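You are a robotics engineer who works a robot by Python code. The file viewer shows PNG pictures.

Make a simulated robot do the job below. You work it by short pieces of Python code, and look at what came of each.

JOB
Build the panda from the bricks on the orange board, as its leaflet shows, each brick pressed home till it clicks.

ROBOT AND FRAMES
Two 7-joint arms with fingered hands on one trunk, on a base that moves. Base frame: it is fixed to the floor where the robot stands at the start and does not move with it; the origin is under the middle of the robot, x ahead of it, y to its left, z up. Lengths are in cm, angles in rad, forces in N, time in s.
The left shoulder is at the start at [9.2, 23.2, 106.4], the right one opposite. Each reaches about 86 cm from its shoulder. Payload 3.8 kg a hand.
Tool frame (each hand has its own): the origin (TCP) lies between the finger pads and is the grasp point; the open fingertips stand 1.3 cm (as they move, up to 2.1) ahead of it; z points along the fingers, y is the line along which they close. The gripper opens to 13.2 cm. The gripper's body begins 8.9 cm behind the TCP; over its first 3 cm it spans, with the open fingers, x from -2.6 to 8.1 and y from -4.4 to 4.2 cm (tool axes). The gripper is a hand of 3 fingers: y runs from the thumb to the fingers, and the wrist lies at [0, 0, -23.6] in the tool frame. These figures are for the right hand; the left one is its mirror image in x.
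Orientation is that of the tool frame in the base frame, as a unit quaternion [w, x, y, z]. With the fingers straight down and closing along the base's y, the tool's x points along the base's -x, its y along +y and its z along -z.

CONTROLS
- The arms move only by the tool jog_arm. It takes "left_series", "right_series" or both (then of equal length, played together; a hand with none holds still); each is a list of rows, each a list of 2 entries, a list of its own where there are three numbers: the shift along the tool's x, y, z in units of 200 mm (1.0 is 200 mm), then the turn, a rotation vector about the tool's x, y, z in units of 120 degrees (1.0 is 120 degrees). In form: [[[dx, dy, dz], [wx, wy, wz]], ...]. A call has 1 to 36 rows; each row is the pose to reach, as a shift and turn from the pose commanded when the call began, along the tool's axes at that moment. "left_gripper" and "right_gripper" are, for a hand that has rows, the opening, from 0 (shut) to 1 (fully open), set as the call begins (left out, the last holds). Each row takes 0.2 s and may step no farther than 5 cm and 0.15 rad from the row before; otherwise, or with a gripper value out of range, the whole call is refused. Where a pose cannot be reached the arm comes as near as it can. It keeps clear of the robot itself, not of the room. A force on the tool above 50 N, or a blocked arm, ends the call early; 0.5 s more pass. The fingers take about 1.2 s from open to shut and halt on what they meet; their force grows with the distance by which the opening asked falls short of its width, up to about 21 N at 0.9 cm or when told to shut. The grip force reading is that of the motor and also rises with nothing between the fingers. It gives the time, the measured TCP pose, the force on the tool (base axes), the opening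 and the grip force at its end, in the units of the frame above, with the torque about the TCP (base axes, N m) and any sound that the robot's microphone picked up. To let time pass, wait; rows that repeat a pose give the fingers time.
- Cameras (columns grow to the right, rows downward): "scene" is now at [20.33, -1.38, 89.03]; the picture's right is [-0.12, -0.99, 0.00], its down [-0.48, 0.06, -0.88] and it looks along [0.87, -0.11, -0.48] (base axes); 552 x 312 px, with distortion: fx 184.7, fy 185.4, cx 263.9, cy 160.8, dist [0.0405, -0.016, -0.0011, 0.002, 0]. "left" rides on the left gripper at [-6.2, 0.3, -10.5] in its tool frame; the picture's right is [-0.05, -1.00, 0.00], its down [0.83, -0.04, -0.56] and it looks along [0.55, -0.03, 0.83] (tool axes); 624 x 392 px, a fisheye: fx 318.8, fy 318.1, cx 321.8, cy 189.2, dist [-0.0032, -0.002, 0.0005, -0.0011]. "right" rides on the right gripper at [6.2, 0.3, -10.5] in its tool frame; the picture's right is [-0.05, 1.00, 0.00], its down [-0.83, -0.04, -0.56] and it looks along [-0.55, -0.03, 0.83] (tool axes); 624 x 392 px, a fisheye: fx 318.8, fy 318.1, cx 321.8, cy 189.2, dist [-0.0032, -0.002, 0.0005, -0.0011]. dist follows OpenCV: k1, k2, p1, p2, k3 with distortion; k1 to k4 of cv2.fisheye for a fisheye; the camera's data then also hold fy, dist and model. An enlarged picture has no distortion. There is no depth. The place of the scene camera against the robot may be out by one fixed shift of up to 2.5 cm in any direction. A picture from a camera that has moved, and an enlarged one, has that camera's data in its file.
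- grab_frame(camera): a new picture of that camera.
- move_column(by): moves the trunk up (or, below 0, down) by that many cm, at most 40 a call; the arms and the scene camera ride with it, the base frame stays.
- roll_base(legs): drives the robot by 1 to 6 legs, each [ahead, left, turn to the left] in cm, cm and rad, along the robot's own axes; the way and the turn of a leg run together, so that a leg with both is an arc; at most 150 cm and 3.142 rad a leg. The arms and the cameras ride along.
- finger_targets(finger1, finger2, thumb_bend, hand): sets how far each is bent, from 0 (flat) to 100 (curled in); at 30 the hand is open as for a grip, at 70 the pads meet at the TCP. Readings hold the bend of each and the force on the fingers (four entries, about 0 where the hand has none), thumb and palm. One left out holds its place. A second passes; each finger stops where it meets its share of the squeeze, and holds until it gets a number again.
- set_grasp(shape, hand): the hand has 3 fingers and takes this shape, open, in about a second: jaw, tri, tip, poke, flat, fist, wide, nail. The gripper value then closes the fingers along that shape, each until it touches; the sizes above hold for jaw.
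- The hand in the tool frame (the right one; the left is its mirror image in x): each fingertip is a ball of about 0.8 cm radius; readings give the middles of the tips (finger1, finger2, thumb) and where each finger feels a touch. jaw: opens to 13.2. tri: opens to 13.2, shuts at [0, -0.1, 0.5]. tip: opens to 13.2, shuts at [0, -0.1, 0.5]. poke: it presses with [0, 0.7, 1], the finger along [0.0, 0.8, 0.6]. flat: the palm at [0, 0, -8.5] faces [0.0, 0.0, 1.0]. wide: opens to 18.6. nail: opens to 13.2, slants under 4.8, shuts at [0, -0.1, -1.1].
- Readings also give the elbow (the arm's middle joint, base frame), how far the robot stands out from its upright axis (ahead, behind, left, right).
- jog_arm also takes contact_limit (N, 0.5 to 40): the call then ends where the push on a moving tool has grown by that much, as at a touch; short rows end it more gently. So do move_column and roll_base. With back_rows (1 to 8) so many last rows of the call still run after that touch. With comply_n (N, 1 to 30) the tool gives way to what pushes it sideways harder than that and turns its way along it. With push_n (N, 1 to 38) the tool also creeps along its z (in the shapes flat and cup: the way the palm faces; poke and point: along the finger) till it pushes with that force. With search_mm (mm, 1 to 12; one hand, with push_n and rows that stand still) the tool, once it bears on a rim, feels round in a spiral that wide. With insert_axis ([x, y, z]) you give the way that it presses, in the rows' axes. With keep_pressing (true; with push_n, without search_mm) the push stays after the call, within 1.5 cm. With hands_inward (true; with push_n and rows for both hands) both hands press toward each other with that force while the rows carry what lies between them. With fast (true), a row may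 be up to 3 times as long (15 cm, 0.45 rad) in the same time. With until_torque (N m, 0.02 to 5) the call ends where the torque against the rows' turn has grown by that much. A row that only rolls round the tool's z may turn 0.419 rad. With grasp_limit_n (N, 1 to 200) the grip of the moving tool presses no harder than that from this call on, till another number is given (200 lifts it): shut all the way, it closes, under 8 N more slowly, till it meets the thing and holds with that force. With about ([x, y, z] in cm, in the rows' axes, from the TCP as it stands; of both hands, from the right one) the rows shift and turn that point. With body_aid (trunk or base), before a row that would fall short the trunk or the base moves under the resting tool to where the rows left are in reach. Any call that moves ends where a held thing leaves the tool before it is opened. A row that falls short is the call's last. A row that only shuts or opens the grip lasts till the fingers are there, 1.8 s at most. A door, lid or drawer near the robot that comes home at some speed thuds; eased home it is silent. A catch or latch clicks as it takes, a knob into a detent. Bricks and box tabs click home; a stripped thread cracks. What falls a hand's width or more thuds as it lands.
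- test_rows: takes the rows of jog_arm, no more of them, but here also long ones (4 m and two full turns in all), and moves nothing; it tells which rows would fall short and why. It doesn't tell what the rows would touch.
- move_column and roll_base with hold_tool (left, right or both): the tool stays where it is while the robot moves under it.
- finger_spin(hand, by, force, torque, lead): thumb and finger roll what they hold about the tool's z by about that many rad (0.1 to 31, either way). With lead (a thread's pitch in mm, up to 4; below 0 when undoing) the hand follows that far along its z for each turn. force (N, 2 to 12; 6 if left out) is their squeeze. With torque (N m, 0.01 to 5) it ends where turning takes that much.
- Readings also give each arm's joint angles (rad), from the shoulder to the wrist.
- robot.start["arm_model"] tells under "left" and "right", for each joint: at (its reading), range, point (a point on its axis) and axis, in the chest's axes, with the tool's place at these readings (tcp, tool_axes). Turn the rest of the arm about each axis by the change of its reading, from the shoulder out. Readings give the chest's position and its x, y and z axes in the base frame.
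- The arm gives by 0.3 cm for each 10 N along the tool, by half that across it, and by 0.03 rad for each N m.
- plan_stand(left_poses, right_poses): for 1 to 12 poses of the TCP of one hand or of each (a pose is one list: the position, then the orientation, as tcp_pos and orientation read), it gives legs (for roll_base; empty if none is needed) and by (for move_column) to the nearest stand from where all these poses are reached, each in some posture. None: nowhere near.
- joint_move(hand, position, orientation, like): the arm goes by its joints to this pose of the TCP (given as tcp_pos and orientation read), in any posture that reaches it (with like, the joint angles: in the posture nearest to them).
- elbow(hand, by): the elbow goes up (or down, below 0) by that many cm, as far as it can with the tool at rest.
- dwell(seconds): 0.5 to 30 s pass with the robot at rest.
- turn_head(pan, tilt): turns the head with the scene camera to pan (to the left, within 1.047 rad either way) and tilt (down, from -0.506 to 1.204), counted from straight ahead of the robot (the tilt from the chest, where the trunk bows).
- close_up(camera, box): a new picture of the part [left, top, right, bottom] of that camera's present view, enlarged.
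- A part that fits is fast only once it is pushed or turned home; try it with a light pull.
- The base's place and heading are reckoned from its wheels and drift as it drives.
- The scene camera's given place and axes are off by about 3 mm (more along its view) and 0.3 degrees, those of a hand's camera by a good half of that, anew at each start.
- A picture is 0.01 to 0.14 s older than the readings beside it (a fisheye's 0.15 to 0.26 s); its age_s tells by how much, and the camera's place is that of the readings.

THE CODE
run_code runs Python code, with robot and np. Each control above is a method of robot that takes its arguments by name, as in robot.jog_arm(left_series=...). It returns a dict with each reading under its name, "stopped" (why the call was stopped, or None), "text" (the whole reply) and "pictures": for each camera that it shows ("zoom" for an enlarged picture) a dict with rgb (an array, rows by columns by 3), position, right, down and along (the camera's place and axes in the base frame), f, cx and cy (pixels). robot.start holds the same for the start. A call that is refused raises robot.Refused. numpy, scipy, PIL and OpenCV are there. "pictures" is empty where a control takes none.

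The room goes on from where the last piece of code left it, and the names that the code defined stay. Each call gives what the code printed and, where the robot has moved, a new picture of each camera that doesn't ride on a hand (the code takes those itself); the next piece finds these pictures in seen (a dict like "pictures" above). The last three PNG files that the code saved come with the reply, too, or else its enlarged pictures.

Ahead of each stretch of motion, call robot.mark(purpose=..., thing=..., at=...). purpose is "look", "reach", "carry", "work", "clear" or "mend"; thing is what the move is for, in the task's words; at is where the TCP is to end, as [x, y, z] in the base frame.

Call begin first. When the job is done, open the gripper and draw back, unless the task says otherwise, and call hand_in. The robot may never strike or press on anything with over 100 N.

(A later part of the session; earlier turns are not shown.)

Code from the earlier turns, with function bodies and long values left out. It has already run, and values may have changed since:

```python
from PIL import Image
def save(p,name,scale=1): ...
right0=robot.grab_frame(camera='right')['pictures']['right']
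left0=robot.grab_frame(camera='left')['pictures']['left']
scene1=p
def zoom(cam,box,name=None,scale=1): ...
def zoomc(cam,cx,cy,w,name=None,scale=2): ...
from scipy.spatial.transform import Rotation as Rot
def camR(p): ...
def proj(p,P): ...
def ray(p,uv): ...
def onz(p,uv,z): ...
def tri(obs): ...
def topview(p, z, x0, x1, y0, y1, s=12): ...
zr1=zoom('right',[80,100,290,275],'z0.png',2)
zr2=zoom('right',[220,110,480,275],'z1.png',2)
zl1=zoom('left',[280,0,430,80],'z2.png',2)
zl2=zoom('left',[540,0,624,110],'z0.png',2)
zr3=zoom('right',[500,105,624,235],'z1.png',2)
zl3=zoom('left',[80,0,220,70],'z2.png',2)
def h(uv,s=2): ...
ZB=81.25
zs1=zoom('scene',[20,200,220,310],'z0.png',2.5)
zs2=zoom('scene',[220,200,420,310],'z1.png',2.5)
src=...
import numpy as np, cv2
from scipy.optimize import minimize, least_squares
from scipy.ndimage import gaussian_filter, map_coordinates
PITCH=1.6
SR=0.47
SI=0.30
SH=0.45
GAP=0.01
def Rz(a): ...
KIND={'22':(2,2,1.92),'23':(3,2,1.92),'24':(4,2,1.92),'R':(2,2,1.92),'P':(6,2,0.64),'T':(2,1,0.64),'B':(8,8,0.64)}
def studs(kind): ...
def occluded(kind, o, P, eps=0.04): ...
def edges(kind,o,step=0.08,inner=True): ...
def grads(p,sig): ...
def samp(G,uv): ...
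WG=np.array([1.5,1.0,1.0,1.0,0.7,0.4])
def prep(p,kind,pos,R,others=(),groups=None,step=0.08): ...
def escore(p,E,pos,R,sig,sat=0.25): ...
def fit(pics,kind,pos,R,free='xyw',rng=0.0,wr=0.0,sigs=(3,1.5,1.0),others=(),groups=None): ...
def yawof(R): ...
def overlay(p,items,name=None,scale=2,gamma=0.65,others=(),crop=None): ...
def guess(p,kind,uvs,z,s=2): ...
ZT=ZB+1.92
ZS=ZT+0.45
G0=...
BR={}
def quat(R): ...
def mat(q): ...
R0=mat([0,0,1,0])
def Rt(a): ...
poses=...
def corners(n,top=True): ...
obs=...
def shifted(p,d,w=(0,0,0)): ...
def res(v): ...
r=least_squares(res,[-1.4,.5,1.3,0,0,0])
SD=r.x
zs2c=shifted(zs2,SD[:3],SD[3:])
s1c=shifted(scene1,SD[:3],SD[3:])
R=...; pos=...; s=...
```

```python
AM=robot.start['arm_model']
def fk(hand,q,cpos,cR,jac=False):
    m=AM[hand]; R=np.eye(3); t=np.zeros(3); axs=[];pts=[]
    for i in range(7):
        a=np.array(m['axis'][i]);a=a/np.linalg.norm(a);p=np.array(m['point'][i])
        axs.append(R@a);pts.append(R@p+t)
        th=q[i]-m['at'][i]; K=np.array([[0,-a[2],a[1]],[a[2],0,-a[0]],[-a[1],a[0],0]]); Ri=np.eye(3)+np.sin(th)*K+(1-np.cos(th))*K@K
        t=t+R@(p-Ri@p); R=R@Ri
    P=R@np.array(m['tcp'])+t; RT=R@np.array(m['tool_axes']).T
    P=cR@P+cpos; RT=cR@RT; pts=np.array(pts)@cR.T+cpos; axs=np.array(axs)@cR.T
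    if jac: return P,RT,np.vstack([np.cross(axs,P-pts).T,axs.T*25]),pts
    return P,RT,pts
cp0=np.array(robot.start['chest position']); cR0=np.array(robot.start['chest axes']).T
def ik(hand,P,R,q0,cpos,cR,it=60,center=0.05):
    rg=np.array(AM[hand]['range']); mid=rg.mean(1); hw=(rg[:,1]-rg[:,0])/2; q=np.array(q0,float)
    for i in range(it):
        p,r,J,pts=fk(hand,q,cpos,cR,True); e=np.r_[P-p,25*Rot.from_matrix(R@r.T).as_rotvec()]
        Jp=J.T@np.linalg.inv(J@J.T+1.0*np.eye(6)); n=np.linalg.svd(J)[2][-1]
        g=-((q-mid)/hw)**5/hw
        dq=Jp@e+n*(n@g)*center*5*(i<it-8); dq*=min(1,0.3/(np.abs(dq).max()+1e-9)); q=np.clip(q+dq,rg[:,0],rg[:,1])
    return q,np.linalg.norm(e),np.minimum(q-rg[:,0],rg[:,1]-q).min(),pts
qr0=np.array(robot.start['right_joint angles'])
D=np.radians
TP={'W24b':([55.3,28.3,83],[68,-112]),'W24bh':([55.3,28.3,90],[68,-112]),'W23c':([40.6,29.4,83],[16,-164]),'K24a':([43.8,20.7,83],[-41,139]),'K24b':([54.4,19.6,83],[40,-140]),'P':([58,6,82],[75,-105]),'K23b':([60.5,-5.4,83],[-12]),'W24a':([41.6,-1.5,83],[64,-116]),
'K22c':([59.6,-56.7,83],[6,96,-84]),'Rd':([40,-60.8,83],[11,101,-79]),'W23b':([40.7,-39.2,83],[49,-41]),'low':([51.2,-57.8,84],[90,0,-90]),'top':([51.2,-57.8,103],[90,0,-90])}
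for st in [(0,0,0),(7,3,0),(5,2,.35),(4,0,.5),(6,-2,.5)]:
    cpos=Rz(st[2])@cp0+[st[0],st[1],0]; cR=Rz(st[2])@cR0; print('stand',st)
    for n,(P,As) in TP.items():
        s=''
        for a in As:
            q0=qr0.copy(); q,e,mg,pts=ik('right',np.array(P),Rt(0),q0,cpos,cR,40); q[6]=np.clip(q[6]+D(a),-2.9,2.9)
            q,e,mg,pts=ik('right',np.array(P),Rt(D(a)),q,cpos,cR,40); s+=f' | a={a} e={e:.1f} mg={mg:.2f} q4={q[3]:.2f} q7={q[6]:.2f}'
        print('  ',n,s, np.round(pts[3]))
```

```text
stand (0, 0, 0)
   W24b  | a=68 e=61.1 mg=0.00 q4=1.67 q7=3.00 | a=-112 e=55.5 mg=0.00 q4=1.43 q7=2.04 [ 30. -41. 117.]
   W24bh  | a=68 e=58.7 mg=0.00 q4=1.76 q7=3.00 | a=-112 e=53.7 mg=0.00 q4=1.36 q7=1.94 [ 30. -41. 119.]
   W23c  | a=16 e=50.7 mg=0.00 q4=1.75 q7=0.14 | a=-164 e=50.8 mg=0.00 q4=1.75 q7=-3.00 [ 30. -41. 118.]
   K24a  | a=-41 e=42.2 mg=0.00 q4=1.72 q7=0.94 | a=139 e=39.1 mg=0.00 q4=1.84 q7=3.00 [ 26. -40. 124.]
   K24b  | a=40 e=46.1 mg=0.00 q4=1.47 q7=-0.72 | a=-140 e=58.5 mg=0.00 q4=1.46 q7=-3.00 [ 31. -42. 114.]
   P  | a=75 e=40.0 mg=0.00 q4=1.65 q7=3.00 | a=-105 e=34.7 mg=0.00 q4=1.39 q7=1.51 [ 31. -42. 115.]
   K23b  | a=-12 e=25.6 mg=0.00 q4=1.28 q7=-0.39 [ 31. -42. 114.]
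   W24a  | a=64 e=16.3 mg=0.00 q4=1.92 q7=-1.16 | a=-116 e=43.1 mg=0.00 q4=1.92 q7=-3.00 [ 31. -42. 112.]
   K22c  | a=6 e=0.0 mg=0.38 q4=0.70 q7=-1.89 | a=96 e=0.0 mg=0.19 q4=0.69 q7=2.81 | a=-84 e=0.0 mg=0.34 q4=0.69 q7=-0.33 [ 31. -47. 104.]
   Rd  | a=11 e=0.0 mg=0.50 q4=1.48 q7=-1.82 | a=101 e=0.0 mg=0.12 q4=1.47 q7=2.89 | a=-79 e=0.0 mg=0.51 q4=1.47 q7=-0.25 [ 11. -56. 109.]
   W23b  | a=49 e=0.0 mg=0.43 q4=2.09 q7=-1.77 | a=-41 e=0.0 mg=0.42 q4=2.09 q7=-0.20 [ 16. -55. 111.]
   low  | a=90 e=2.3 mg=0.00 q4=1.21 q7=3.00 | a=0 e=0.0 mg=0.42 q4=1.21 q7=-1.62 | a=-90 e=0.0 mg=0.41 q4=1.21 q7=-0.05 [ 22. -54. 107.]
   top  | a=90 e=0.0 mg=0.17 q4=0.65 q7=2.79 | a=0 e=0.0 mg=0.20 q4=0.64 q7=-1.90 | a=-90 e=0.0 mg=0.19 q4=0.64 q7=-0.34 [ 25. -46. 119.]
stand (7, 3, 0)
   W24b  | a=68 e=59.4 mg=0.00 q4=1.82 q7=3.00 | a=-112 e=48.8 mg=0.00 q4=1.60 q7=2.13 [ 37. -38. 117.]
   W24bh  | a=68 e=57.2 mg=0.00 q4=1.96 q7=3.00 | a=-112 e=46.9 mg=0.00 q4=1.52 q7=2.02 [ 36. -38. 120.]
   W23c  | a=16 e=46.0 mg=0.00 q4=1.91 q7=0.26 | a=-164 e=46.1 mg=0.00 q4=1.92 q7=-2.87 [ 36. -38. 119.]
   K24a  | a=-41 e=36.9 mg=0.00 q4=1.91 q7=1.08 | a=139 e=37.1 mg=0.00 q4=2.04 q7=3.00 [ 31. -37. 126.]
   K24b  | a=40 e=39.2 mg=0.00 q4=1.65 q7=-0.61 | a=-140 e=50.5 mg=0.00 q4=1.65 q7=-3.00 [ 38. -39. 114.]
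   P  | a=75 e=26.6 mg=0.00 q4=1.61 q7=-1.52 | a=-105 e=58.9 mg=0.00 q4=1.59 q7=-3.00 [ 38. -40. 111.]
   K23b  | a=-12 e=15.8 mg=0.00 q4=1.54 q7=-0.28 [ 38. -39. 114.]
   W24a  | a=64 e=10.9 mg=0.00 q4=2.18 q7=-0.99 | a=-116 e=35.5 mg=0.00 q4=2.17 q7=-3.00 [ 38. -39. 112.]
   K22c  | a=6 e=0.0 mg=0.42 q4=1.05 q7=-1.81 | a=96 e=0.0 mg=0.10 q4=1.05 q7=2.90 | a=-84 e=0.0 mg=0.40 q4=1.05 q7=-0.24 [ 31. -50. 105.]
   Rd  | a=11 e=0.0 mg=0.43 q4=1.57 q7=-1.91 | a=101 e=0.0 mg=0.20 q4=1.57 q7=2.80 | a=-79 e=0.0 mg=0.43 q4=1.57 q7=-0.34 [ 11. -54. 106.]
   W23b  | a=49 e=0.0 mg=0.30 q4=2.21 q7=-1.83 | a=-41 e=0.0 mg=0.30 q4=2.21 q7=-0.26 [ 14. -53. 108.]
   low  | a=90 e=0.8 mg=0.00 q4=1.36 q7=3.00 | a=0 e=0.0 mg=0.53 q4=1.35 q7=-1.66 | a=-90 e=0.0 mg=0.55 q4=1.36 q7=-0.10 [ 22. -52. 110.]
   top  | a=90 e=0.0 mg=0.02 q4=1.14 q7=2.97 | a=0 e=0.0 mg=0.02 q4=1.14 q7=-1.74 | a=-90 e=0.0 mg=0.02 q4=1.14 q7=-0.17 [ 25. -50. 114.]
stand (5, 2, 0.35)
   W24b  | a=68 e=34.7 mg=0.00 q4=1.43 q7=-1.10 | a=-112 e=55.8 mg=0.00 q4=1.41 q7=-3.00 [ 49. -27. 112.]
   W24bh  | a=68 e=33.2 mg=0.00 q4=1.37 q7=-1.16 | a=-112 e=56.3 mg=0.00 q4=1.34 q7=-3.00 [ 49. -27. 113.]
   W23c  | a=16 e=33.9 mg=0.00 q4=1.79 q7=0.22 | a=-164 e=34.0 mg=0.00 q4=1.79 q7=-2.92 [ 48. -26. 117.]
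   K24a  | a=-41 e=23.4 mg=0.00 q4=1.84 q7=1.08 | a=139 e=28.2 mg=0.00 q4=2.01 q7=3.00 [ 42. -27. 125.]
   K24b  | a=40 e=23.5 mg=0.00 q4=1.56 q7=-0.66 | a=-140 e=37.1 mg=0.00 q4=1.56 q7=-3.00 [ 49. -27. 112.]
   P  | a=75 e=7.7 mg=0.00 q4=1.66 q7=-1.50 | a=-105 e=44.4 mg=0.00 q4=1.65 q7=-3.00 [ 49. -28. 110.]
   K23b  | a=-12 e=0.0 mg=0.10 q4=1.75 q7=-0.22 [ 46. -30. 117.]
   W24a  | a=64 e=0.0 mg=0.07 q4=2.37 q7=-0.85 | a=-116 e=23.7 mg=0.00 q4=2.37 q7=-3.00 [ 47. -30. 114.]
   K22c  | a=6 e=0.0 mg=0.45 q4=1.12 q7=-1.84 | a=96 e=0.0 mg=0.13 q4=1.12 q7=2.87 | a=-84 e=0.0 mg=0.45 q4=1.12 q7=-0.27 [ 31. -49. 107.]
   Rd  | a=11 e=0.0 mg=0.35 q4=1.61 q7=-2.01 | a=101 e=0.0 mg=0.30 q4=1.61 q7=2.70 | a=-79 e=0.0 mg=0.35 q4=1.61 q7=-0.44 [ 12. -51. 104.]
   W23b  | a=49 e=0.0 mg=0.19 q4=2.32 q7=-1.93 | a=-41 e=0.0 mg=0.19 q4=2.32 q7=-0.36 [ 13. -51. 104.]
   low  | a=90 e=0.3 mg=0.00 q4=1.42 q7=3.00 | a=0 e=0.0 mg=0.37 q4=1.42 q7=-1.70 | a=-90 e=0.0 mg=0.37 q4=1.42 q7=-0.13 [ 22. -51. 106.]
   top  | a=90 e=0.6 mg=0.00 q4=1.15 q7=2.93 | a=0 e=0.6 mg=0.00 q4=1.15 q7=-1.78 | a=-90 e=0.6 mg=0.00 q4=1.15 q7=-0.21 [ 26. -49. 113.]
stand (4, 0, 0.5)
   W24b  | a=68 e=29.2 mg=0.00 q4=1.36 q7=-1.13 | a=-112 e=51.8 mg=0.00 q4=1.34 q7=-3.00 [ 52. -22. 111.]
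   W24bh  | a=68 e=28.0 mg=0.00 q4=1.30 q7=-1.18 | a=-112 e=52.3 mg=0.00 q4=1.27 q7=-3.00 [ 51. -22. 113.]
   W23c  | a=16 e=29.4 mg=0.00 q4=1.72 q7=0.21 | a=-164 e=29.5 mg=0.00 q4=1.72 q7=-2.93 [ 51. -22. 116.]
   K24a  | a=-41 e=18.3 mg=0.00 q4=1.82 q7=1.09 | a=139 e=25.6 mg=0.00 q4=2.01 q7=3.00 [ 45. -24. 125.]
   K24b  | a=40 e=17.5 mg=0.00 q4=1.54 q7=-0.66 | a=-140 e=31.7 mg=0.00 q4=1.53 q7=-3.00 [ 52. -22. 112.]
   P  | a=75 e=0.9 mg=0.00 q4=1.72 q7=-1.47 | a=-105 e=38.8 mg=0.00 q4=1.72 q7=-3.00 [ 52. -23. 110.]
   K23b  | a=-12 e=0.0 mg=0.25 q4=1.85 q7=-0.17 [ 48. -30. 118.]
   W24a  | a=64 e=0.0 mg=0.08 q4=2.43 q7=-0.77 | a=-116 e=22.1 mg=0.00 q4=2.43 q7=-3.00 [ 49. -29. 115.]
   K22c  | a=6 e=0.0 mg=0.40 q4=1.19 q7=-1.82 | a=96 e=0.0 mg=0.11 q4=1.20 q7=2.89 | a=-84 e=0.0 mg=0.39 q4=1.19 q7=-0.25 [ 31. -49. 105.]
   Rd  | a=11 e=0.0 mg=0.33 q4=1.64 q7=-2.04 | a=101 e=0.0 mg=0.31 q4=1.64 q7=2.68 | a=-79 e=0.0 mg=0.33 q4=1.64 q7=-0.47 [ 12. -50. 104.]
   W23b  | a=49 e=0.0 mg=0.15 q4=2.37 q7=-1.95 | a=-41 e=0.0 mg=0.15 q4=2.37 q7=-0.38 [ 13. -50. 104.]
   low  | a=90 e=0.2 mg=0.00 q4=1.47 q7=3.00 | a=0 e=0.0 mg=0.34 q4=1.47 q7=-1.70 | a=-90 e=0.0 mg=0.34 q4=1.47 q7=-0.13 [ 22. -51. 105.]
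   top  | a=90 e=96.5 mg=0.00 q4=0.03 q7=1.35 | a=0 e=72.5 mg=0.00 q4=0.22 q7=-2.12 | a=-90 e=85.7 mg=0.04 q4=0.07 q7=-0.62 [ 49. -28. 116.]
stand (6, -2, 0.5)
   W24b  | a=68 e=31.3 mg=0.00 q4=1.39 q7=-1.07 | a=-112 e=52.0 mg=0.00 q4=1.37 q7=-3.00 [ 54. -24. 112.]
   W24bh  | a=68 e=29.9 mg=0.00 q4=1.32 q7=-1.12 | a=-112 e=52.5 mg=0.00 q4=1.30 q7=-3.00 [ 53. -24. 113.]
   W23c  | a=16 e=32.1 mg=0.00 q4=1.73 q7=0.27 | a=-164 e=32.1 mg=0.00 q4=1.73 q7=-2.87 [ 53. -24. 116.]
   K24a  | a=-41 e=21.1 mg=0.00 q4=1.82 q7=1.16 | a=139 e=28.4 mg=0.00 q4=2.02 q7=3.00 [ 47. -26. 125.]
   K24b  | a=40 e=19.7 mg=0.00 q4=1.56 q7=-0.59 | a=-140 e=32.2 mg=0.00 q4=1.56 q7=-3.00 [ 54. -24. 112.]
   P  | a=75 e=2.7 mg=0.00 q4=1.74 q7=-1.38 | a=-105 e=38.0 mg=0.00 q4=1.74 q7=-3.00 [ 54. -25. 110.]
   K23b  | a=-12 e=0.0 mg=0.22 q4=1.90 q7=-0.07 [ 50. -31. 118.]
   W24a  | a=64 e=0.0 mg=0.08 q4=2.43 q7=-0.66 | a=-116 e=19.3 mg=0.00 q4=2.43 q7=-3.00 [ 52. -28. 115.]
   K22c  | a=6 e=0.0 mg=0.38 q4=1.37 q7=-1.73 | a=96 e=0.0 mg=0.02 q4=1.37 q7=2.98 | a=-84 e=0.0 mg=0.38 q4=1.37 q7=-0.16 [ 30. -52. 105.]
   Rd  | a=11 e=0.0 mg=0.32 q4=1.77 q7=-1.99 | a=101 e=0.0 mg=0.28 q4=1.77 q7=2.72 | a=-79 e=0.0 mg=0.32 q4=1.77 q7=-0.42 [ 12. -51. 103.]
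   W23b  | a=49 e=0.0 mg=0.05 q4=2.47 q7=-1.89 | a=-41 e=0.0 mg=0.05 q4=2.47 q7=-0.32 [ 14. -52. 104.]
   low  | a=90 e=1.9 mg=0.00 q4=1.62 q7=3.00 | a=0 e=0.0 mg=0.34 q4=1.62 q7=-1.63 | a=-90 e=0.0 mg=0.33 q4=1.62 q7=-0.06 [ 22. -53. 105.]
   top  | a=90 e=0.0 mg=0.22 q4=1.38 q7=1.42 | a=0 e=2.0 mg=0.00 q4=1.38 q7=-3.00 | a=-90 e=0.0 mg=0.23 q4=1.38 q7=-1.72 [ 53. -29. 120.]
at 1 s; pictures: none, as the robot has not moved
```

```python
import time
def fkb(hand,Q,cpos,cR):
    m=AM[hand]; N=len(Q); R=np.tile(np.eye(3),(N,1,1)); t=np.zeros((N,3)); axs=[];pts=[]
    for i in range(7):
        a=np.array(m['axis'][i]);a=a/np.linalg.norm(a);p=np.array(m['point'][i])
        axs.append(R@a);pts.append(R@p+t); th=(Q[:,i]-m['at'][i])[:,None,None]
        K=np.array([[0,-a[2],a[1]],[a[2],0,-a[0]],[-a[1],a[0],0]]); Ri=np.eye(3)+np.sin(th)*K+(1-np.cos(th))*(K@K)
        t=t+np.einsum('nij,nj->ni',R,p-Ri@p); R=R@Ri
    P=(R@np.array(m['tcp'])+t)@cR.T+cpos; RT=cR@R@np.array(m['tool_axes']).T
    pts=np.stack(pts,1)@cR.T+cpos; axs=np.stack(axs,1)@cR.T
    J=np.concatenate([np.cross(axs,P[:,None]-pts),axs*25],2).transpose(0,2,1)
    return P,RT,J,pts
def ikb(hand,P,R,cpos,cR,N=150,it=40,seed=0):
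    rg=np.array(AM[hand]['range']); rs=np.random.RandomState(seed); Q=rs.uniform(rg[:,0],rg[:,1],(N,7))
    for i in range(it):
        p,r,J,pts=fkb(hand,Q,cpos,cR); e=np.c_[P-p,25*Rot.from_matrix(R@r.transpose(0,2,1)).as_rotvec()]
        dq=np.einsum('nji,nj->ni',J,np.linalg.solve(J@J.transpose(0,2,1)+2*np.eye(6),e[...,None])[...,0])
        dq*=np.minimum(1,0.5/(np.abs(dq).max(1)+1e-9))[:,None]; Q=np.clip(Q+dq,rg[:,0],rg[:,1])
    ok=np.linalg.norm(e,axis=1)<0.1; mg=np.minimum(Q-rg[:,0],rg[:,1]-Q)[:,:6].min(1)
    return Q[ok],mg[ok],pts[ok]
t0=time.time()
for hand,st in [('right',(0,0,0)),('right',(5,2,.35)),('right',(4,-5,.7)),('right',(3,-10,1.0)),('left',(3,-22,-.6)),('left',(3,-18,-1.0))]:
    cpos=Rz(st[2])@cp0+[st[0],st[1],0]; cR=Rz(st[2])@cR0; print(hand,'stand',st)
    for n,(P,As) in TP.items():
        Q,mg,pts=ikb(hand,np.array(P),Rt(0),cpos,cR,N=200)
        if len(Q)==0: print('   ',n,'none'); continue
        k=pts[:,3,2]>97; 
        if not k.any(): print('   ',n,'low elbow only'); continue
        Q,mg,pts=Q[k],mg[k],pts[k]; i=np.argmax(mg); print('   ',n,round(mg[i],2),np.round(Q[i],2),np.round(pts[i,3]))
print(time.time()-t0)
```

```text
right stand (0, 0, 0)
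    W24b none
    W24bh none
    W23c 0.12 [ 2.42 -0.28 -1.58  0.54  1.98 -1.46 -0.28] [ 30.   2. 109.]
    K24a 0.51 [ 2.33  0.11 -1.54  1.1   1.85 -1.41 -0.12] [ 38.  -8. 111.]
    K24b 0.17 [ 2.25 -0.19 -1.21  0.21  1.51 -1.59 -0.7 ] [ 33.  -1. 106.]
    P 0.68 [ 2.29  0.4  -1.76  1.03  1.99 -1.33 -0.54] [ 41. -18. 112.]
    K23b 0.69 [ 2.27  0.69 -1.77  1.22  1.95 -1.32 -0.65] [ 41. -27. 113.]
    W24a 0.53 [ 2.39  0.8  -1.75  1.98  1.83 -1.17  0.01] [ 39. -29. 117.]
    K22c 0.62 [ 2.05  1.33 -1.95  0.7  -1.01  1.39  1.29] [ 32. -46. 110.]
    Rd 0.59 [ 2.21  0.64  1.97  1.55  1.37  1.39 -0.1 ] [ 40. -31. 111.]
    W23b 0.5 [-0.64  1.96  1.03  2.01  1.78 -1.31 -0.95] [ 16. -54. 114.]
    low 0.66 [ 2.13  1.69 -1.9   1.22 -1.2   1.35  1.47] [ 22. -52. 113.]
    top 0.3 [2.67 0.8  2.09 0.93 0.77 1.58 0.53] [ 34. -33. 124.]
right stand (5, 2, 0.35)
    W24b 0.63 [ 2.34  0.39 -1.78  1.08 -1.12  1.31  3.  ] [ 49.  -0. 113.]
    W24bh 0.55 [ 2.4   0.42 -1.67  1.04 -1.12  1.46  2.99] [ 48.  -1. 116.]
    W23c 0.63 [ 2.29  0.35 -1.53  1.48  1.79 -1.38  0.36] [ 48.   1. 112.]
    K24a 0.63 [ 2.33  0.63 -1.65  1.79 -1.32  1.26 -2.78] [ 51.  -7. 115.]
    K24b 0.69 [ 2.27  0.7  -1.67  1.53  1.85 -1.32  0.03] [ 52.  -9. 113.]
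    P 0.7 [ 2.22  1.1  -1.72  1.82  1.78 -1.27 -0.09] [ 53. -22. 114.]
    K23b 0.59 [ 2.34  1.4  -1.93  1.92  1.82 -1.22 -0.32] [ 49. -31. 116.]
    W24a 0.1 [-0.97  2.46  1.57  2.36  1.69 -1.33  0.31] [ 48. -30. 113.]
    K22c 0.56 [2.06 1.08 2.   1.17 1.34 1.43 0.17] [ 52. -28. 110.]
    Rd 0.67 [ 2.29  1.3   1.9   1.59  1.23  1.24 -0.38] [ 48. -33. 115.]
    W23b 0.19 [-0.84  1.1   1.27  2.32  1.62 -1.55 -1.08] [ 13. -51. 107.]
    low 0.62 [ 2.18  1.11  1.94  1.44  1.29  1.37 -0.1 ] [ 51. -28. 113.]
    top 0.33 [2.58 1.14 1.48 1.2  1.06 1.67 0.05] [ 47. -28. 122.]
right stand (4, -5, 0.7)
    W24b 0.7 [ 2.27  0.75 -1.78  1.25  1.95 -1.31  0.02] [ 53.  -1. 113.]
    W24bh 0.58 [ 2.37  0.77 -1.75  1.21  2.01 -1.43 -0.  ] [ 53.  -1. 117.]
    W23c 0.67 [ 2.29  0.64 -1.67  1.55  1.85 -1.3   0.47] [ 51.   2. 114.]
    K24a 0.64 [ 2.21  0.92 -1.59  1.87 -1.39  1.34 -2.62] [ 56.  -6. 113.]
    K24b 0.7 [ 2.27  1.03 -1.77  1.66  1.85 -1.27  0.17] [ 56.  -9. 115.]
    P 0.54 [ 2.17  1.45 -1.74  1.97  1.74 -1.28  0.07] [ 57. -23. 114.]
    K23b 0.48 [-0.58  2.08  0.96  1.96 -1.31  1.25  2.93] [ 52. -33. 115.]
    W24a 0.03 [-0.78  2.24  1.33  2.48  1.72 -1.25  0.53] [ 53. -27. 116.]
    K22c 0.63 [2.33 1.46 1.92 1.35 1.12 1.23 0.07] [ 55. -29. 115.]
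    Rd 0.72 [ 2.23  1.66  1.76  1.67  1.3   1.29 -0.53] [ 52. -34. 114.]
    W23b 0.07 [ 2.8   1.1   1.61  2.45  1.35  0.84 -0.63] [ 52. -19. 126.]
    low 0.68 [ 2.19  1.46  1.84  1.57  1.29  1.33 -0.23] [ 55. -29. 114.]
    top 0.26 [ 2.57  1.45  1.14  1.35  1.17  1.75 -0.15] [ 53. -29. 120.]
right stand (3, -10, 1.0)
    W24b 0.64 [ 2.14  1.12 -1.67  1.4   1.83 -1.37  0.13] [ 56.  -1. 112.]
    W24bh 0.55 [ 2.41  1.11 -1.92  1.37  2.04 -1.37  0.06] [ 54.  -1. 118.]
    W23c 0.7 [ 2.23  0.96 -1.69  1.67 -1.32  1.31 -2.59] [ 53.   3. 114.]
    K24a 0.54 [ 2.39  1.21 -1.93  1.98 -1.31  1.17 -2.59] [ 56.  -4. 118.]
    K24b 0.7 [ 2.27  1.37 -1.85  1.78 -1.31  1.26 -2.91] [ 58.  -9. 115.]
    P 0.48 [-0.54  2.09  0.87  1.94  1.83 -1.21  0.06] [ 57. -22. 115.]
    K23b 0.44 [-0.7   1.67  1.11  2.08  1.7  -1.42 -0.12] [ 54. -34. 111.]
    W24a none
    K22c 0.71 [2.24 1.79 1.82 1.32 1.2  1.3  0.02] [ 56. -28. 114.]
    Rd 0.54 [ 2.21  2.02  1.66  1.59  1.33  1.33 -0.54] [ 53. -34. 113.]
    W23b 0.1 [ 2.26  1.44  1.66  2.41 -1.69 -1.26  2.36] [ 59. -17. 115.]
    low 0.67 [ 2.25  1.82  1.69  1.52  1.28  1.33 -0.25] [ 56. -29. 114.]
    top 0.11 [ 2.8   1.85  0.6   1.31 -1.78 -1.9   2.92] [ 54. -30. 116.]
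left stand (3, -22, -0.6)
    W24b 0.56 [ 2.01  1.17  1.93  1.57 -1.72 -1.45 -0.1 ] [ 55.  -1. 110.]
    W24bh 0.51 [ 2.24  1.19  1.72  1.54 -1.86 -1.5  -0.06] [ 54.  -2. 115.]
    W23c 0.62 [2.19 1.34 1.82 1.9  1.37 1.3  2.6 ] [ 53.   3. 114.]
    K24a 0.38 [2.55 1.11 1.77 2.14 1.28 1.04 2.71] [ 52.  -4. 121.]
    K24b 0.63 [ 2.33  0.98  1.91  1.88 -1.83 -1.22 -0.1 ] [ 54.  -9. 116.]
    P 0.48 [-0.64  1.41  1.07  2.   -1.52  1.52 -0.81] [ 34.  24. 107.]
    K23b 0.54 [-0.34  1.73  0.79  1.98  1.7  -1.46  2.6 ] [ 43.  19. 110.]
    W24a none
    K22c 0.62 [ 2.28  0.43 -1.95  0.68 -0.95  1.37 -0.35] [ 47. -30. 111.]
    Rd 0.63 [ 2.29  0.35 -1.63  1.15  1.89 -1.37 -2.87] [ 45. -32. 112.]
    W23b 0.39 [ 1.97  0.96 -1.28  2.12  1.62 -1.54 -2.51] [ 56. -13. 107.]
    low 0.61 [ 2.27  0.49 -1.69  1.03 -1.21  1.39 -0.  ] [ 48. -28. 112.]
    top 0.34 [ 2.62  0.41 -1.92  0.68  2.34 -1.67  2.9 ] [ 42. -30. 122.]
left stand (3, -18, -1.0)
    W24b 0.7 [2.18 1.77 1.82 1.47 1.26 1.31 3.  ] [ 57.  -1. 113.]
    W24bh 0.5 [2.26 1.74 1.55 1.44 1.28 1.51 3.  ] [ 57.  -2. 115.]
    W23c 0.64 [ 1.95  1.92  1.92  1.74 -1.81 -1.32 -0.59] [ 54.   4. 113.]
    K24a 0.48 [2.33 1.64 1.61 2.04 1.38 1.26 2.55] [ 57.  -5. 115.]
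    K24b 0.68 [2.22 1.51 1.78 1.84 1.34 1.29 2.9 ] [ 59.  -9. 114.]
    P 0.41 [ 2.44  1.13  1.83  2.1  -1.8  -1.1  -0.05] [ 56. -21. 119.]
    K23b 0.33 [ 2.55  0.81  1.94  2.18  1.29  1.02 -2.87] [ 51. -29. 122.]
    W24a none
    K22c 0.67 [ 2.18  1.09 -1.78  1.24 -1.23  1.34 -0.03] [ 56. -28. 112.]
    Rd 0.71 [ 2.26  0.86 -1.72  1.51  1.87 -1.3  -2.65] [ 51. -34. 114.]
    W23b 0.2 [-0.81  2.37  1.34  2.21 -1.38  1.25  0.68] [ 56. -15. 115.]
    low 0.7 [ 2.26  1.05 -1.81  1.44  1.92 -1.31 -2.93] [ 55. -29. 114.]
    top 0.35 [ 2.58  1.02 -1.81  1.2  -1.04  1.66  0.08] [ 51. -28. 123.]
11.223052501678467
at 1 s; pictures: none, as the robot has not moved
```

```python
robot.mark(purpose='look',thing='base plate and the room on the right',at=[31.07,-30.99,106.55])
r=robot.turn_head(pan=-1.0,tilt=0.25)
p=robot.grab_frame(camera='scene')['pictures']['scene']; scene2=p
print({k:v for k,v in p.items() if k!='rgb'}); save(p,'s.png',2.5)
```

```text
{'position': array([18.85, -6.64, 92.  ]), 'right': array([-0.565 , -0.8251,  0.    ]), 'down': array([-0.2025,  0.1387, -0.9694]), 'along': array([ 0.7999, -0.5477, -0.2454]), 'f': 184.7, 'cx': 263.9, 'cy': 160.8, 'fy': 185.4, 'dist': array([ 0.0405, -0.016 , -0.0011,  0.002 ,  0.    ]), 'model': 'radial', 'age_s': 0.109}
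at 3 s; pictures: scene, s.png
```

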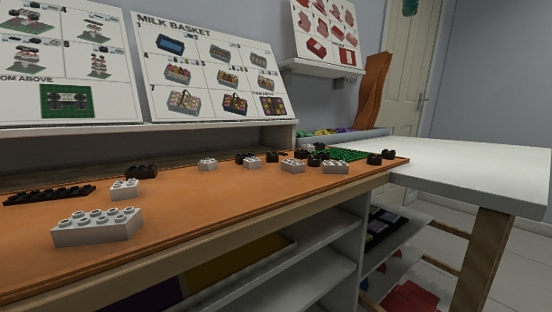

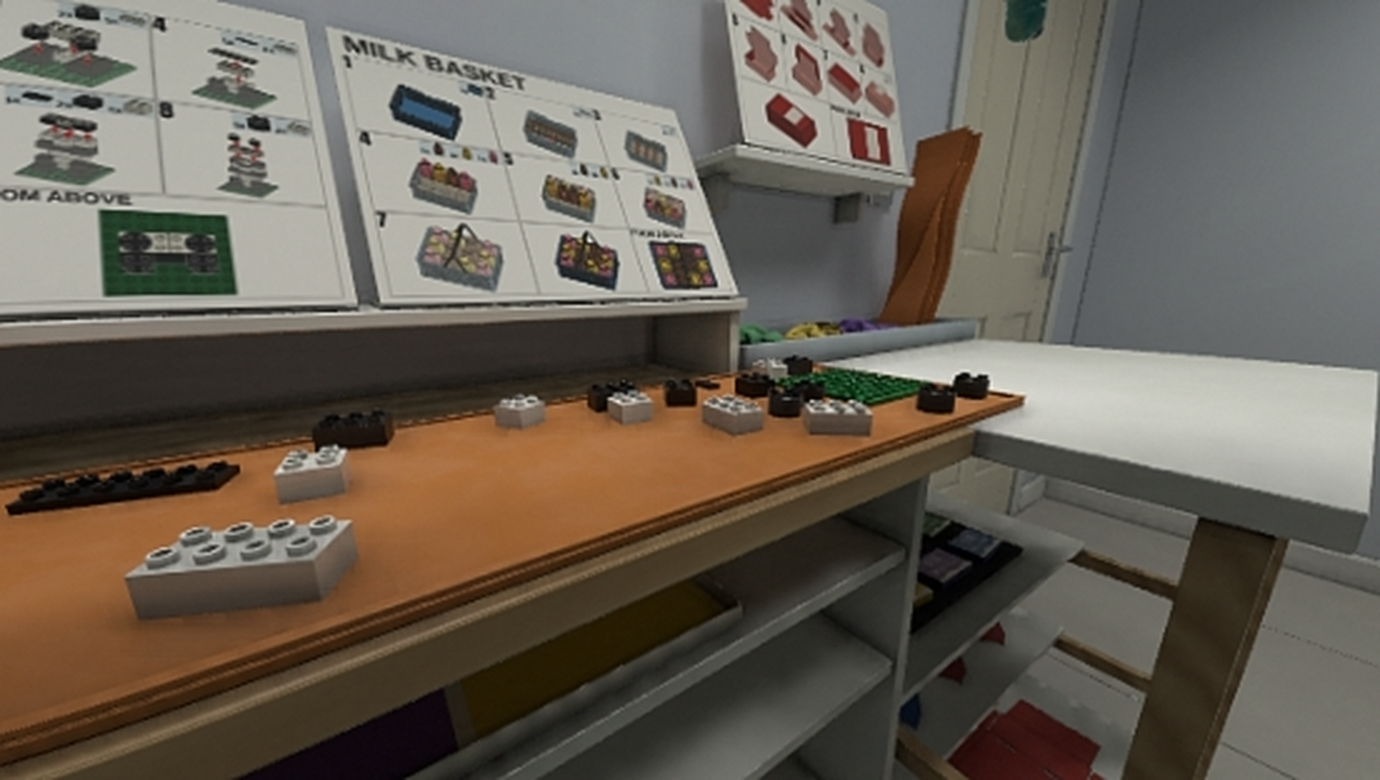

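```python
print(r['head pan, tilt'], r['text'][-200:])
s2c=shifted(scene2,SD[:3])
print(onz(s2c,[h((1368,515),2.5),h((976,428),2.5),h((1378,370),2.5),h((1024,402),2.5)],80.9))
print(onz(left0,[h((1142,395)),h((1200,230))],80.9))
ST=dict(r)
def rowsfor(P0,Rm0,poses):
    return [[list(map(float,Rm0.T@(np.array(P)-P0)/20)),list(map(float,Rot.from_matrix(Rm0.T@R).as_rotvec()/(2*np.pi/3)))] for P,R in poses]
def test_stand(hand,st,poses,show=True):
    Ri=Rz(-st[2]); pp=[(Ri@(np.array(P,float)-[st[0],st[1],0]),Ri@R) for P,R in poses]
    rows=rowsfor(np.array(ST[hand+'_tcp_pos']),mat(ST[hand+'_orientation']),pp)
    r=robot.test_rows(**{hand+'_series':rows})
    if show: print(hand,st,r['text'])
    return r
seq=[([43.8,20.7,92],Rt(D(-41))),([43.8,20.7,83],Rt(D(-41))),([43.8,20.7,92],Rt(D(-41))),([49.6,-51.4,92],Rt(D(-90))),([49.6,-51.4,83],Rt(D(-90))),([49.6,-51.4,92],Rt(D(-90))),([55.3,28.3,92],Rt(D(-22))),([55.3,28.3,83],Rt(D(-22))),([55.3,28.3,92],Rt(D(-22))),([51.2,-57.8,104],Rt(D(-90)))]
for st in [(5,2,.35),(4,-2,.6),(3,-6,.9)]: r_=test_stand('right',st,seq)
print(r_.keys())
```

```text
[-0.6, 0.248] 004]
stands out: [45.9, 28.0, 36.1, 59.5]
chest position: [4.6, -0.04, 104.92]
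chest axes: [[0.874, 0.0, -0.4859], [0.0, 1.0, 0.0], [0.4859, 0.0, 0.874]]
head pan, tilt: [-0.6, 0.248]
cut short: leg 1
[[  15.27900409  -51.56068163   80.9       ]
 [  34.81530563  -51.63255404   80.9       ]
 [  14.44355793 -130.53281648   80.9       ]
 [  36.25376941  -65.97119975   80.9       ]]
[[ 16.9498258  -48.56448301  80.9       ]
 [ 34.68704779 -47.28327611  80.9       ]]
right (5, 2, 0.35) right hand would fall short: row 1, 2, 3, 4, 7, 8, 9, 10 (row 1: joint 2 at its end (1 is at the shoulder); short by 18.0 cm and 0.489 rad; another posture of the arm reaches the last pose; with body_aid the robot looks for a place from which the rows are in reach)
right fingertips at the last pose, as now bent (base frame): [[30.3, -73.5, 103.5], [29.5, -75.7, 103.5], [15.9, -69.5, 103.6]]
right (4, -2, 0.6) right hand would fall short: row 1, 2, 3, 4, 7, 8, 9, 10 (row 1: joint 2 at its end (1 is at the shoulder); short by 11.5 cm and 0.436 rad; another posture of the arm reaches the last pose; with body_aid the robot looks for a place from which the rows are in reach)
right fingertips at the last pose, as now bent (base frame): [[14.3, -75.9, 103.5], [12.9, -77.9, 103.5], [1.3, -68.5, 103.6]]
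right (3, -6, 0.9) right hand would fall short: row 1, 2, 3, 4, 7, 8, 9, 10 (row 1: joint 2 at its end (1 is at the shoulder); short by 0.6 cm and 0.035 rad; another posture of the arm reaches the last pose; with body_aid the robot looks for a place from which the rows are in reach)
right fingertips at the last pose, as now bent (base frame): [[-5.0, -75.1, 103.5], [-6.9, -76.6, 103.5], [-15.3, -64.1, 103.6]]
dict_keys(['stopped', 'text', 'right hand would fall short', 'right fingertips at the last pose, as now bent (base frame)', 'pictures'])
at 3 s; pictures: scene
```

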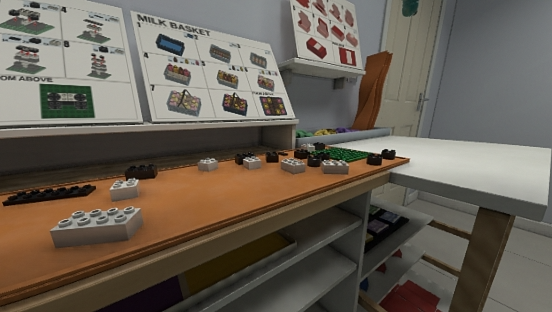

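```python
def seqfor(names,z=93,plate=(51.2,-54.6),ay=0,top=False):
    s=[]
    for n in names:
        P=BR[n][1]; s+=[([P[0],P[1],z],Rt(D(ay))),([P[0],P[1],82.5],Rt(D(ay))),([P[0],P[1],z],Rt(D(ay)))]
        s+=[([*plate,104 if top else z],Rt(D(ay)))]
    return s
for st in [(-2,-22,-.6),(-2,-20,-.8),(-3,-17,-1.0),(-4,-25,-.7)]:
    print('==',st)
    for names in (['K24a'],['W24b'],['W23c'],['W24a','K23b'],['K22c','Rd','W23b','W22b']):
        r_=test_stand('left',st,seqfor(names,ay=20,top=True),False); print(names,r_['text'].split('\n')[0])
```

```text
== (-2, -22, -0.6)
['K24a'] left hand would fall short: row 1, 2, 3, 4 (row 1: joint 2, 6 at its end (1 is at the shoulder); short by 19.4 cm and 0.279 rad; another posture of the arm reaches the last pose; with body_aid the robot looks for a place from which the rows are in reach)
['W24b'] every row is in reach
['W23c'] left hand would fall short: row 1, 2, 3, 4 (row 1: joint 2, 6 at its end (1 is at the shoulder); short by 29.7 cm and 0.384 rad; another posture of the arm reaches the last pose; with body_aid the robot looks for a place from which the rows are in reach)
['W24a', 'K23b'] left hand would fall short: row 2, 3 (row 2: joint 2, 4 at its end (1 is at the shoulder); short by 6.7 cm and 0.0 rad; another posture of the arm reaches the last pose; with body_aid the robot looks for a place from which the rows are in reach)
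['K22c', 'Rd', 'W23b', 'W22b'] left hand would fall short: row 1, 2, 3, 4 (row 1: the arm is stretched; short by 3.1 cm and 0.07 rad; another posture of the arm reaches the last pose; with body_aid the robot looks for a place from which the rows are in reach)
== (-2, -20, -0.8)
['K24a'] left hand would fall short: row 1, 2, 3, 4 (row 1: joint 2, 4 at its end (1 is at the shoulder); short by 36.6 cm and 0.593 rad; another posture of the arm reaches the last pose; with body_aid the robot looks for a place from which the rows are in reach)
['W24b'] left hand would fall short: row 1, 2, 3, 4 (row 1: joint 2, 6 at its end (1 is at the shoulder); short by 35.7 cm and 0.506 rad; another posture of the arm reaches the last pose; with body_aid the robot looks for a place from which the rows are in reach)
['W23c'] left hand would fall short: row 1, 2, 3, 4 (row 1: the arm would meet the robot's body; short by 49.3 cm and 0.733 rad; another posture of the arm reaches the last pose; with body_aid the robot looks for a place from which the rows are in reach)
['W24a', 'K23b'] left hand would fall short: row 1, 2, 3, 4 (row 1: joint 2, 4 at its end (1 is at the shoulder); short by 18.2 cm and 0.419 rad; another posture of the arm reaches the last pose; with body_aid the robot looks for a place from which the rows are in reach)
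['K22c', 'Rd', 'W23b', 'W22b'] every row is in reach
== (-3, -17, -1.0)
['K24a'] left hand would fall short: row 1, 2, 3, 4 (row 1: the arm would meet the robot's body; short by 47.9 cm and 0.873 rad; another posture of the arm reaches the last pose; with body_aid the robot looks for a place from which the rows are in reach)
['W24b'] left hand would fall short: row 1, 2, 3, 4 (row 1: joint 2, 4, 6 at its end (1 is at the shoulder); short by 43.8 cm and 0.698 rad; another posture of the arm reaches the last pose; with body_aid the robot looks for a place from which the rows are in reach)
['W23c'] left hand would fall short: row 1, 2, 3, 4 (row 1: the arm would meet the robot's body; short by 56.9 cm and 0.942 rad; another posture of the arm reaches the last pose; with body_aid the robot looks for a place from which the rows are in reach)
['W24a', 'K23b'] left hand would fall short: row 1, 2, 3, 4, 5, 8 (row 1: the arm would meet the robot's body; short by 26.6 cm and 0.663 rad; another posture of the arm reaches the last pose; with body_aid the robot looks for a place from which the rows are in reach)
['K22c', 'Rd', 'W23b', 'W22b'] every row is in reach
== (-4, -25, -0.7)
['K24a'] left hand would fall short: row 1, 2, 3, 4 (row 1: joint 2, 6 at its end (1 is at the shoulder); short by 28.2 cm and 0.419 rad; another posture of the arm reaches the last pose; with body_aid the robot looks for a place from which the rows are in reach)
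['W24b'] left hand would fall short: row 1, 2, 3, 4 (row 1: joint 2, 6 at its end (1 is at the shoulder); short by 32.6 cm and 0.419 rad; another posture of the arm reaches the last pose; with body_aid the robot looks for a place from which the rows are in reach)
['W23c'] left hand would fall short: row 1, 2, 3, 4 (row 1: joint 2, 4, 6 at its end (1 is at the shoulder); short by 37.7 cm and 0.489 rad; another posture of the arm reaches the last pose; with body_aid the robot looks for a place from which the rows are in reach)
['W24a', 'K23b'] left hand would fall short: row 1, 2, 3 (row 1: joint 2, 4, 6 at its end (1 is at the shoulder); short by 5.4 cm and 0.105 rad; another posture of the arm reaches the last pose; with body_aid the robot looks for a place from which the rows are in reach)
['K22c', 'Rd', 'W23b', 'W22b'] every row is in reach
at 3 s; pictures: scene
```

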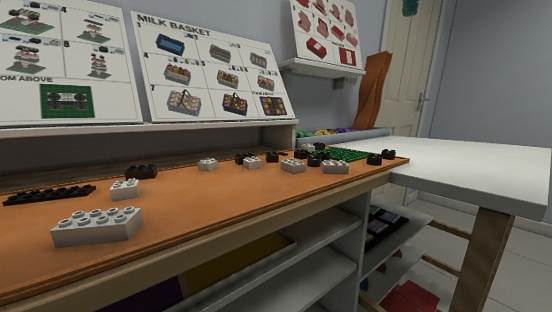

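```python
def seqfor(names,z=93,plate=(51.2,-54.6),ay=0,top=False,ay2=0):
    s=[([50,-30,100],Rt(D(ay2)))]
    for n in names:
        P=BR[n][1]
        via=[([54,-5,z],Rt(D((ay+ay2)/2)))] if P[1]>10 else []
        s+=via+[([P[0],P[1],z],Rt(D(ay))),([P[0],P[1],82.5],Rt(D(ay))),([P[0],P[1],z],Rt(D(ay)))]+via
        s+=[([*plate,104 if top else z],Rt(D(ay2)))]
    return s
for st in [(-2,-22,-.6),(-4,-21,-.8),(-5,-18,-1.0),(-4,-25,-.7)]:
    print('==',st)
    for names,ay in ((['K24a'],90),(['W24b'],90),(['W23c'],90),(['W24a','K23b'],60),(['K22c','Rd','W23b','W22b'],0)):
        r_=test_stand('left',st,seqfor(names,ay=ay,top=True),False); print(names,r_['text'].split('\n')[0][:170])
```

```text
== (-2, -22, -0.6)
['K24a'] left hand would fall short: row 3, 4, 5, 6 (row 3: joint 2 at its end (1 is at the shoulder); short by 13.1 cm and 0.367 rad; another posture of the arm reaches the last 
['W24b'] every row is in reach
['W23c'] left hand would fall short: row 3, 4, 5, 6 (row 3: joint 2 at its end (1 is at the shoulder); short by 22.3 cm and 0.471 rad; another posture of the arm reaches the last 
['W24a', 'K23b'] left hand would fall short: row 3, 4 (row 3: joint 2, 4 at its end (1 is at the shoulder); short by 5.9 cm and 0.0 rad; another posture of the arm reaches the last pose; 
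['K22c', 'Rd', 'W23b', 'W22b'] left hand would fall short: row 2, 3, 4, 5 (row 2: the arm is stretched; short by 2.5 cm and 0.0 rad; another posture of the arm reaches the last pose; with body_aid the 
== (-4, -21, -0.8)
['K24a'] left hand would fall short: row 3, 4, 5, 6 (row 3: joint 2 at its end (1 is at the shoulder); short by 22.8 cm and 0.646 rad; another posture of the arm reaches the last 
['W24b'] left hand would fall short: row 3, 4, 5, 6 (row 3: joint 2 at its end (1 is at the shoulder); short by 25.7 cm and 0.611 rad; another posture of the arm reaches the last 
['W23c'] left hand would fall short: row 3, 4, 5, 6 (row 3: joint 2 at its end (1 is at the shoulder); short by 32.0 cm and 0.681 rad; another posture of the arm reaches the last 
['W24a', 'K23b'] left hand would fall short: row 2, 3, 4, 5 (row 2: joint 2, 6 at its end (1 is at the shoulder); short by 5.4 cm and 0.192 rad; another posture of the arm reaches the las
['K22c', 'Rd', 'W23b', 'W22b'] every row is in reach
== (-5, -18, -1.0)
['K24a'] left hand would fall short: row 2, 3, 4, 5, 6 (row 2: joint 2 at its end (1 is at the shoulder); short by 4.4 cm and 0.14 rad; another posture of the arm reaches the last
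['W24b'] left hand would fall short: row 2, 3, 4, 5, 6 (row 2: joint 2 at its end (1 is at the shoulder); short by 4.4 cm and 0.14 rad; another posture of the arm reaches the last
['W23c'] left hand would fall short: row 2, 3, 4, 5, 6 (row 2: joint 2 at its end (1 is at the shoulder); short by 4.4 cm and 0.14 rad; another posture of the arm reaches the last
['W24a', 'K23b'] left hand would fall short: row 2, 3, 4, 5 (row 2: joint 2, 6 at its end (1 is at the shoulder); short by 11.6 cm and 0.401 rad; another posture of the arm reaches the la
['K22c', 'Rd', 'W23b', 'W22b'] every row is in reach
== (-4, -25, -0.7)
['K24a'] left hand would fall short: row 3, 4, 5, 6 (row 3: joint 2 at its end (1 is at the shoulder); short by 19.4 cm and 0.541 rad; another posture of the arm reaches the last 
['W24b'] left hand would fall short: row 3, 6 (row 3: joint 2 at its end (1 is at the shoulder); short by 16.2 cm and 0.384 rad; another posture of the arm reaches the last pose; 
['W23c'] left hand would fall short: row 3, 4, 5, 6 (row 3: joint 2 at its end (1 is at the shoulder); short by 28.6 cm and 0.611 rad; another posture of the arm reaches the last 
['W24a', 'K23b'] left hand would fall short: row 2, 3, 4 (row 2: joint 2 at its end (1 is at the shoulder); short by 4.1 cm and 0.14 rad; another posture of the arm reaches the last pose;
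['K22c', 'Rd', 'W23b', 'W22b'] every row is in reach
at 3 s; pictures: scene
```

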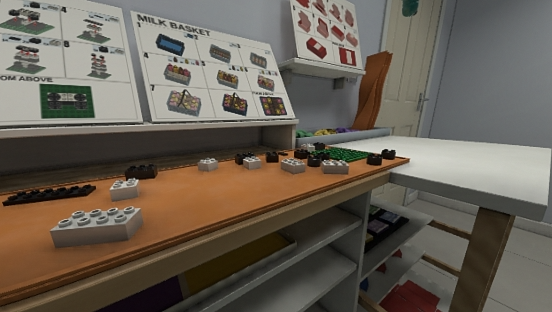

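```python
lp=[[55.2,28,83]+quat(Rt(D(68))),[40.6,29.4,83]+quat(Rt(D(106))),[59.6,-56.7,83]+quat(Rt(D(180))),[40,-60.8,83]+quat(Rt(D(190))),[51.2,-57.8,103]+quat(Rt(np.pi/2)),[51.2,-57.8,83]+quat(Rt(np.pi/2)),[41.6,-1.5,83]+quat(Rt(D(64))),[60.5,-5.4,83]+quat(Rt(D(168)))]
print(robot.plan_stand(left_poses=lp)['text'])
def Ry(a): return Rot.from_rotvec([0,a,0]).as_matrix()
for bow,cz in ((0.507,116.9),(0.2,116.9)):
  for st in [(0,-23,-.7)]:
    cpos=Rz(st[2])@np.array([4.6,0,cz])+[st[0],st[1],0]; cR=Rz(st[2])@Ry(bow); print(bow,'stand',st)
    for n,(P,As) in TP.items():
        Q,mg,pts=ikb('left',np.array(P),Rt(D(90)),cpos,cR,N=400)
        k=(Q[:,2]<1.4)&(Q[:,5]<0)&(Q[:,1]<1.87)&(Q[:,2]*0==0)
        # elbow on the outer side
        sh=pts[:,1];el=pts[:,3];wr=pts[:,5]; k&=np.cross((wr-sh)[:,:2],(el-sh)[:,:2])>0 if len(Q) else k
        if not k.any(): print('   ',n,'none'); continue
        Q,mg,pts=Q[k],mg[k],pts[k]; i=np.argmax(mg); print('   ',n,round(mg[i],2),np.round(Q[i],2),np.round(pts[i,3]))
```

```text
legs: [[0.0, -22.5, 0.0], [0.0, 0.0, -1.047]]
by: -10.0
0.507 stand (0, -23, -0.7)
    W24b 0.34 [-0.34  0.9   1.1   1.38  1.16 -1.67  3.  ] [ 26.  21. 105.]
    W24bh 0.14 [-0.34  0.94  1.28  1.43  1.15 -1.87  3.  ] [ 27.  22. 106.]
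    W23c 0.44 [-0.66  0.56  1.15  1.76  1.28 -1.57  2.98] [ 12.  22. 108.]
    K24a 0.46 [-0.69  0.66  1.02  1.98  1.3  -1.5  -2.97] [ 14.  23. 109.]
    K24b 0.56 [-0.58  0.99  0.92  1.7   1.38 -1.44 -2.92] [ 25.  23. 111.]
    P 0.66 [-0.47  1.25  0.69  1.85  1.4  -1.34 -2.49] [ 33.  21. 113.]
    K23b 0.65 [-0.34  1.66  0.42  1.87  1.57 -1.14 -2.19] [ 43.  15. 119.]
    W24a 0.03 [-1.09  1.38  0.84  2.49  1.19 -0.99 -1.85] [ 32.  21. 124.]
    K22c 0.7 [ 1.94  0.57 -1.59  0.74  1.76 -1.3  -1.87] [ 48. -30. 114.]
    Rd 0.82 [ 2.08  0.47 -1.73  1.24  1.74 -1.19 -1.26] [ 46. -33. 117.]
    W23b 0.39 [ 2.3   0.98 -2.15  2.12  1.52 -0.85 -0.91] [ 52. -20. 126.]
    low 0.78 [ 2.04  0.62 -1.71  1.11  1.79 -1.22 -1.55] [ 49. -30. 117.]
    top 0.54 [ 2.37  0.72 -1.73  1.12  2.02 -1.47 -1.6 ] [ 48. -28. 128.]
0.2 stand (0, -23, -0.7)
    W24b 0.32 [-0.53  0.92  1.01  1.37  1.11 -1.69  2.98] [ 26.  21. 104.]
    W24bh 0.09 [-0.49  0.95  1.19  1.42  1.06 -1.91  2.97] [ 28.  21. 105.]
    W23c 0.33 [-0.82  0.57  1.14  1.75  1.17 -1.68  2.94] [ 12.  21. 105.]
    K24a 0.3 [-0.86  0.67  0.98  1.98  1.22 -1.6  -3.  ] [ 14.  22. 107.]
    K24b 0.44 [-0.71  0.99  0.84  1.69  1.3  -1.54 -2.94] [ 25.  23. 108.]
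    P 0.58 [-0.56  1.23  0.54  1.84  1.34 -1.43 -2.51] [ 33.  21. 111.]
    K23b 0.64 [-0.23  1.66  0.02  1.87  1.55 -1.16 -2.18] [ 42.  15. 119.]
    W24a 0.03 [-1.    1.29  0.59  2.48  1.18 -1.21 -1.95] [ 29.  23. 118.]
    K22c 0.64 [ 1.63  0.45 -1.56  0.68  1.75 -1.3  -1.9 ] [ 47. -30. 114.]
    Rd 0.77 [ 1.73  0.37 -1.63  1.21  1.67 -1.23 -1.27] [ 45. -33. 116.]
    W23b 0.41 [ 1.17  0.92 -1.13  2.1   1.24 -1.56 -1.06] [ 53. -12. 108.]
    low 0.8 [ 1.73  0.51 -1.7   1.07  1.8  -1.21 -1.57] [ 48. -30. 118.]
    top 0.64 [ 2.14  0.61 -1.88  1.1   2.18 -1.37 -1.66] [ 46. -29. 131.]
at 3 s; pictures: scene
```

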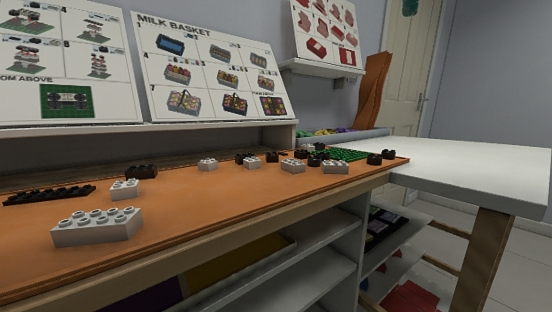

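```python
robot.mark(purpose='reach',thing='black 2x4 brick (trunk up to working height)',at=[37.1,2.3,122.7])
r=robot.move_column(by=12); print(r['text']); ST=dict(r)
right1=robot.grab_frame(camera='right')['pictures']['right']; save(right1,'r.png',2)
```

```text
time_s: 4.8
left_tcp_pos: [37.45, 2.04, 122.42]
left_orientation: [-0.004, -0.002, 1.0, 0.0]
left_contact_force: [-0.2, -0.3, 0.0]
left_wrist_torque: [0.03, 0.03, 0.0]
left_width: 13.18
left_grip_force: 0.1
left_shape: jaw
left_bend: [30.0, 30.0, 30.0]
left_finger forces: [0.0, 0.0, 0.0, 0.0, 0.0, 0.0]
left_fingertips: [[-1.21, 7.41, 0.49], [1.19, 7.35, 0.5], [-0.01, -7.47, 0.42]]
left_joint angles: [2.051, 0.693, -0.934, 1.573, -1.143, 1.997, -0.072]
left_elbow: [32.68, 28.71, 132.74]
right_tcp_pos: [31.38, -31.08, 118.32]
right_orientation: [-0.001, -0.001, 1.0, -0.001]
right_contact_force: [0.2, 0.5, -0.1]
right_wrist_torque: [0.02, 0.02, 0.02]
right_width: 13.18
right_grip_force: 0.0
right_shape: jaw
right_bend: [30.0, 30.0, 30.0]
right_finger forces: [0.0, 0.0, 0.1, 0.0, 0.0, 0.1]
right_fingertips: [[1.23, 7.36, 0.46], [-1.22, 7.38, 0.48], [-0.1, -7.55, 0.37]]
right_joint angles: [0.134, 2.314, 0.464, 1.967, 2.389, -1.58, -0.934]
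right_elbow: [6.0, -46.96, 139.52]
trunk travel left (down, up): [-47.0, 1.2]
robot x, y, heading: [0.1, 0.13, 0.004]
stands out: [46.2, 28.0, 35.4, 55.1]
chest position: [-0.64, 0.05, 117.58]
chest axes: [[0.9843, 0.0001, -0.1763], [-0.0001, 1.0, 0.0001], [0.1763, -0.0001, 0.9843]]
head pan, tilt: [-0.6, 0.248]
at 5 s; pictures: scene, r.png
```

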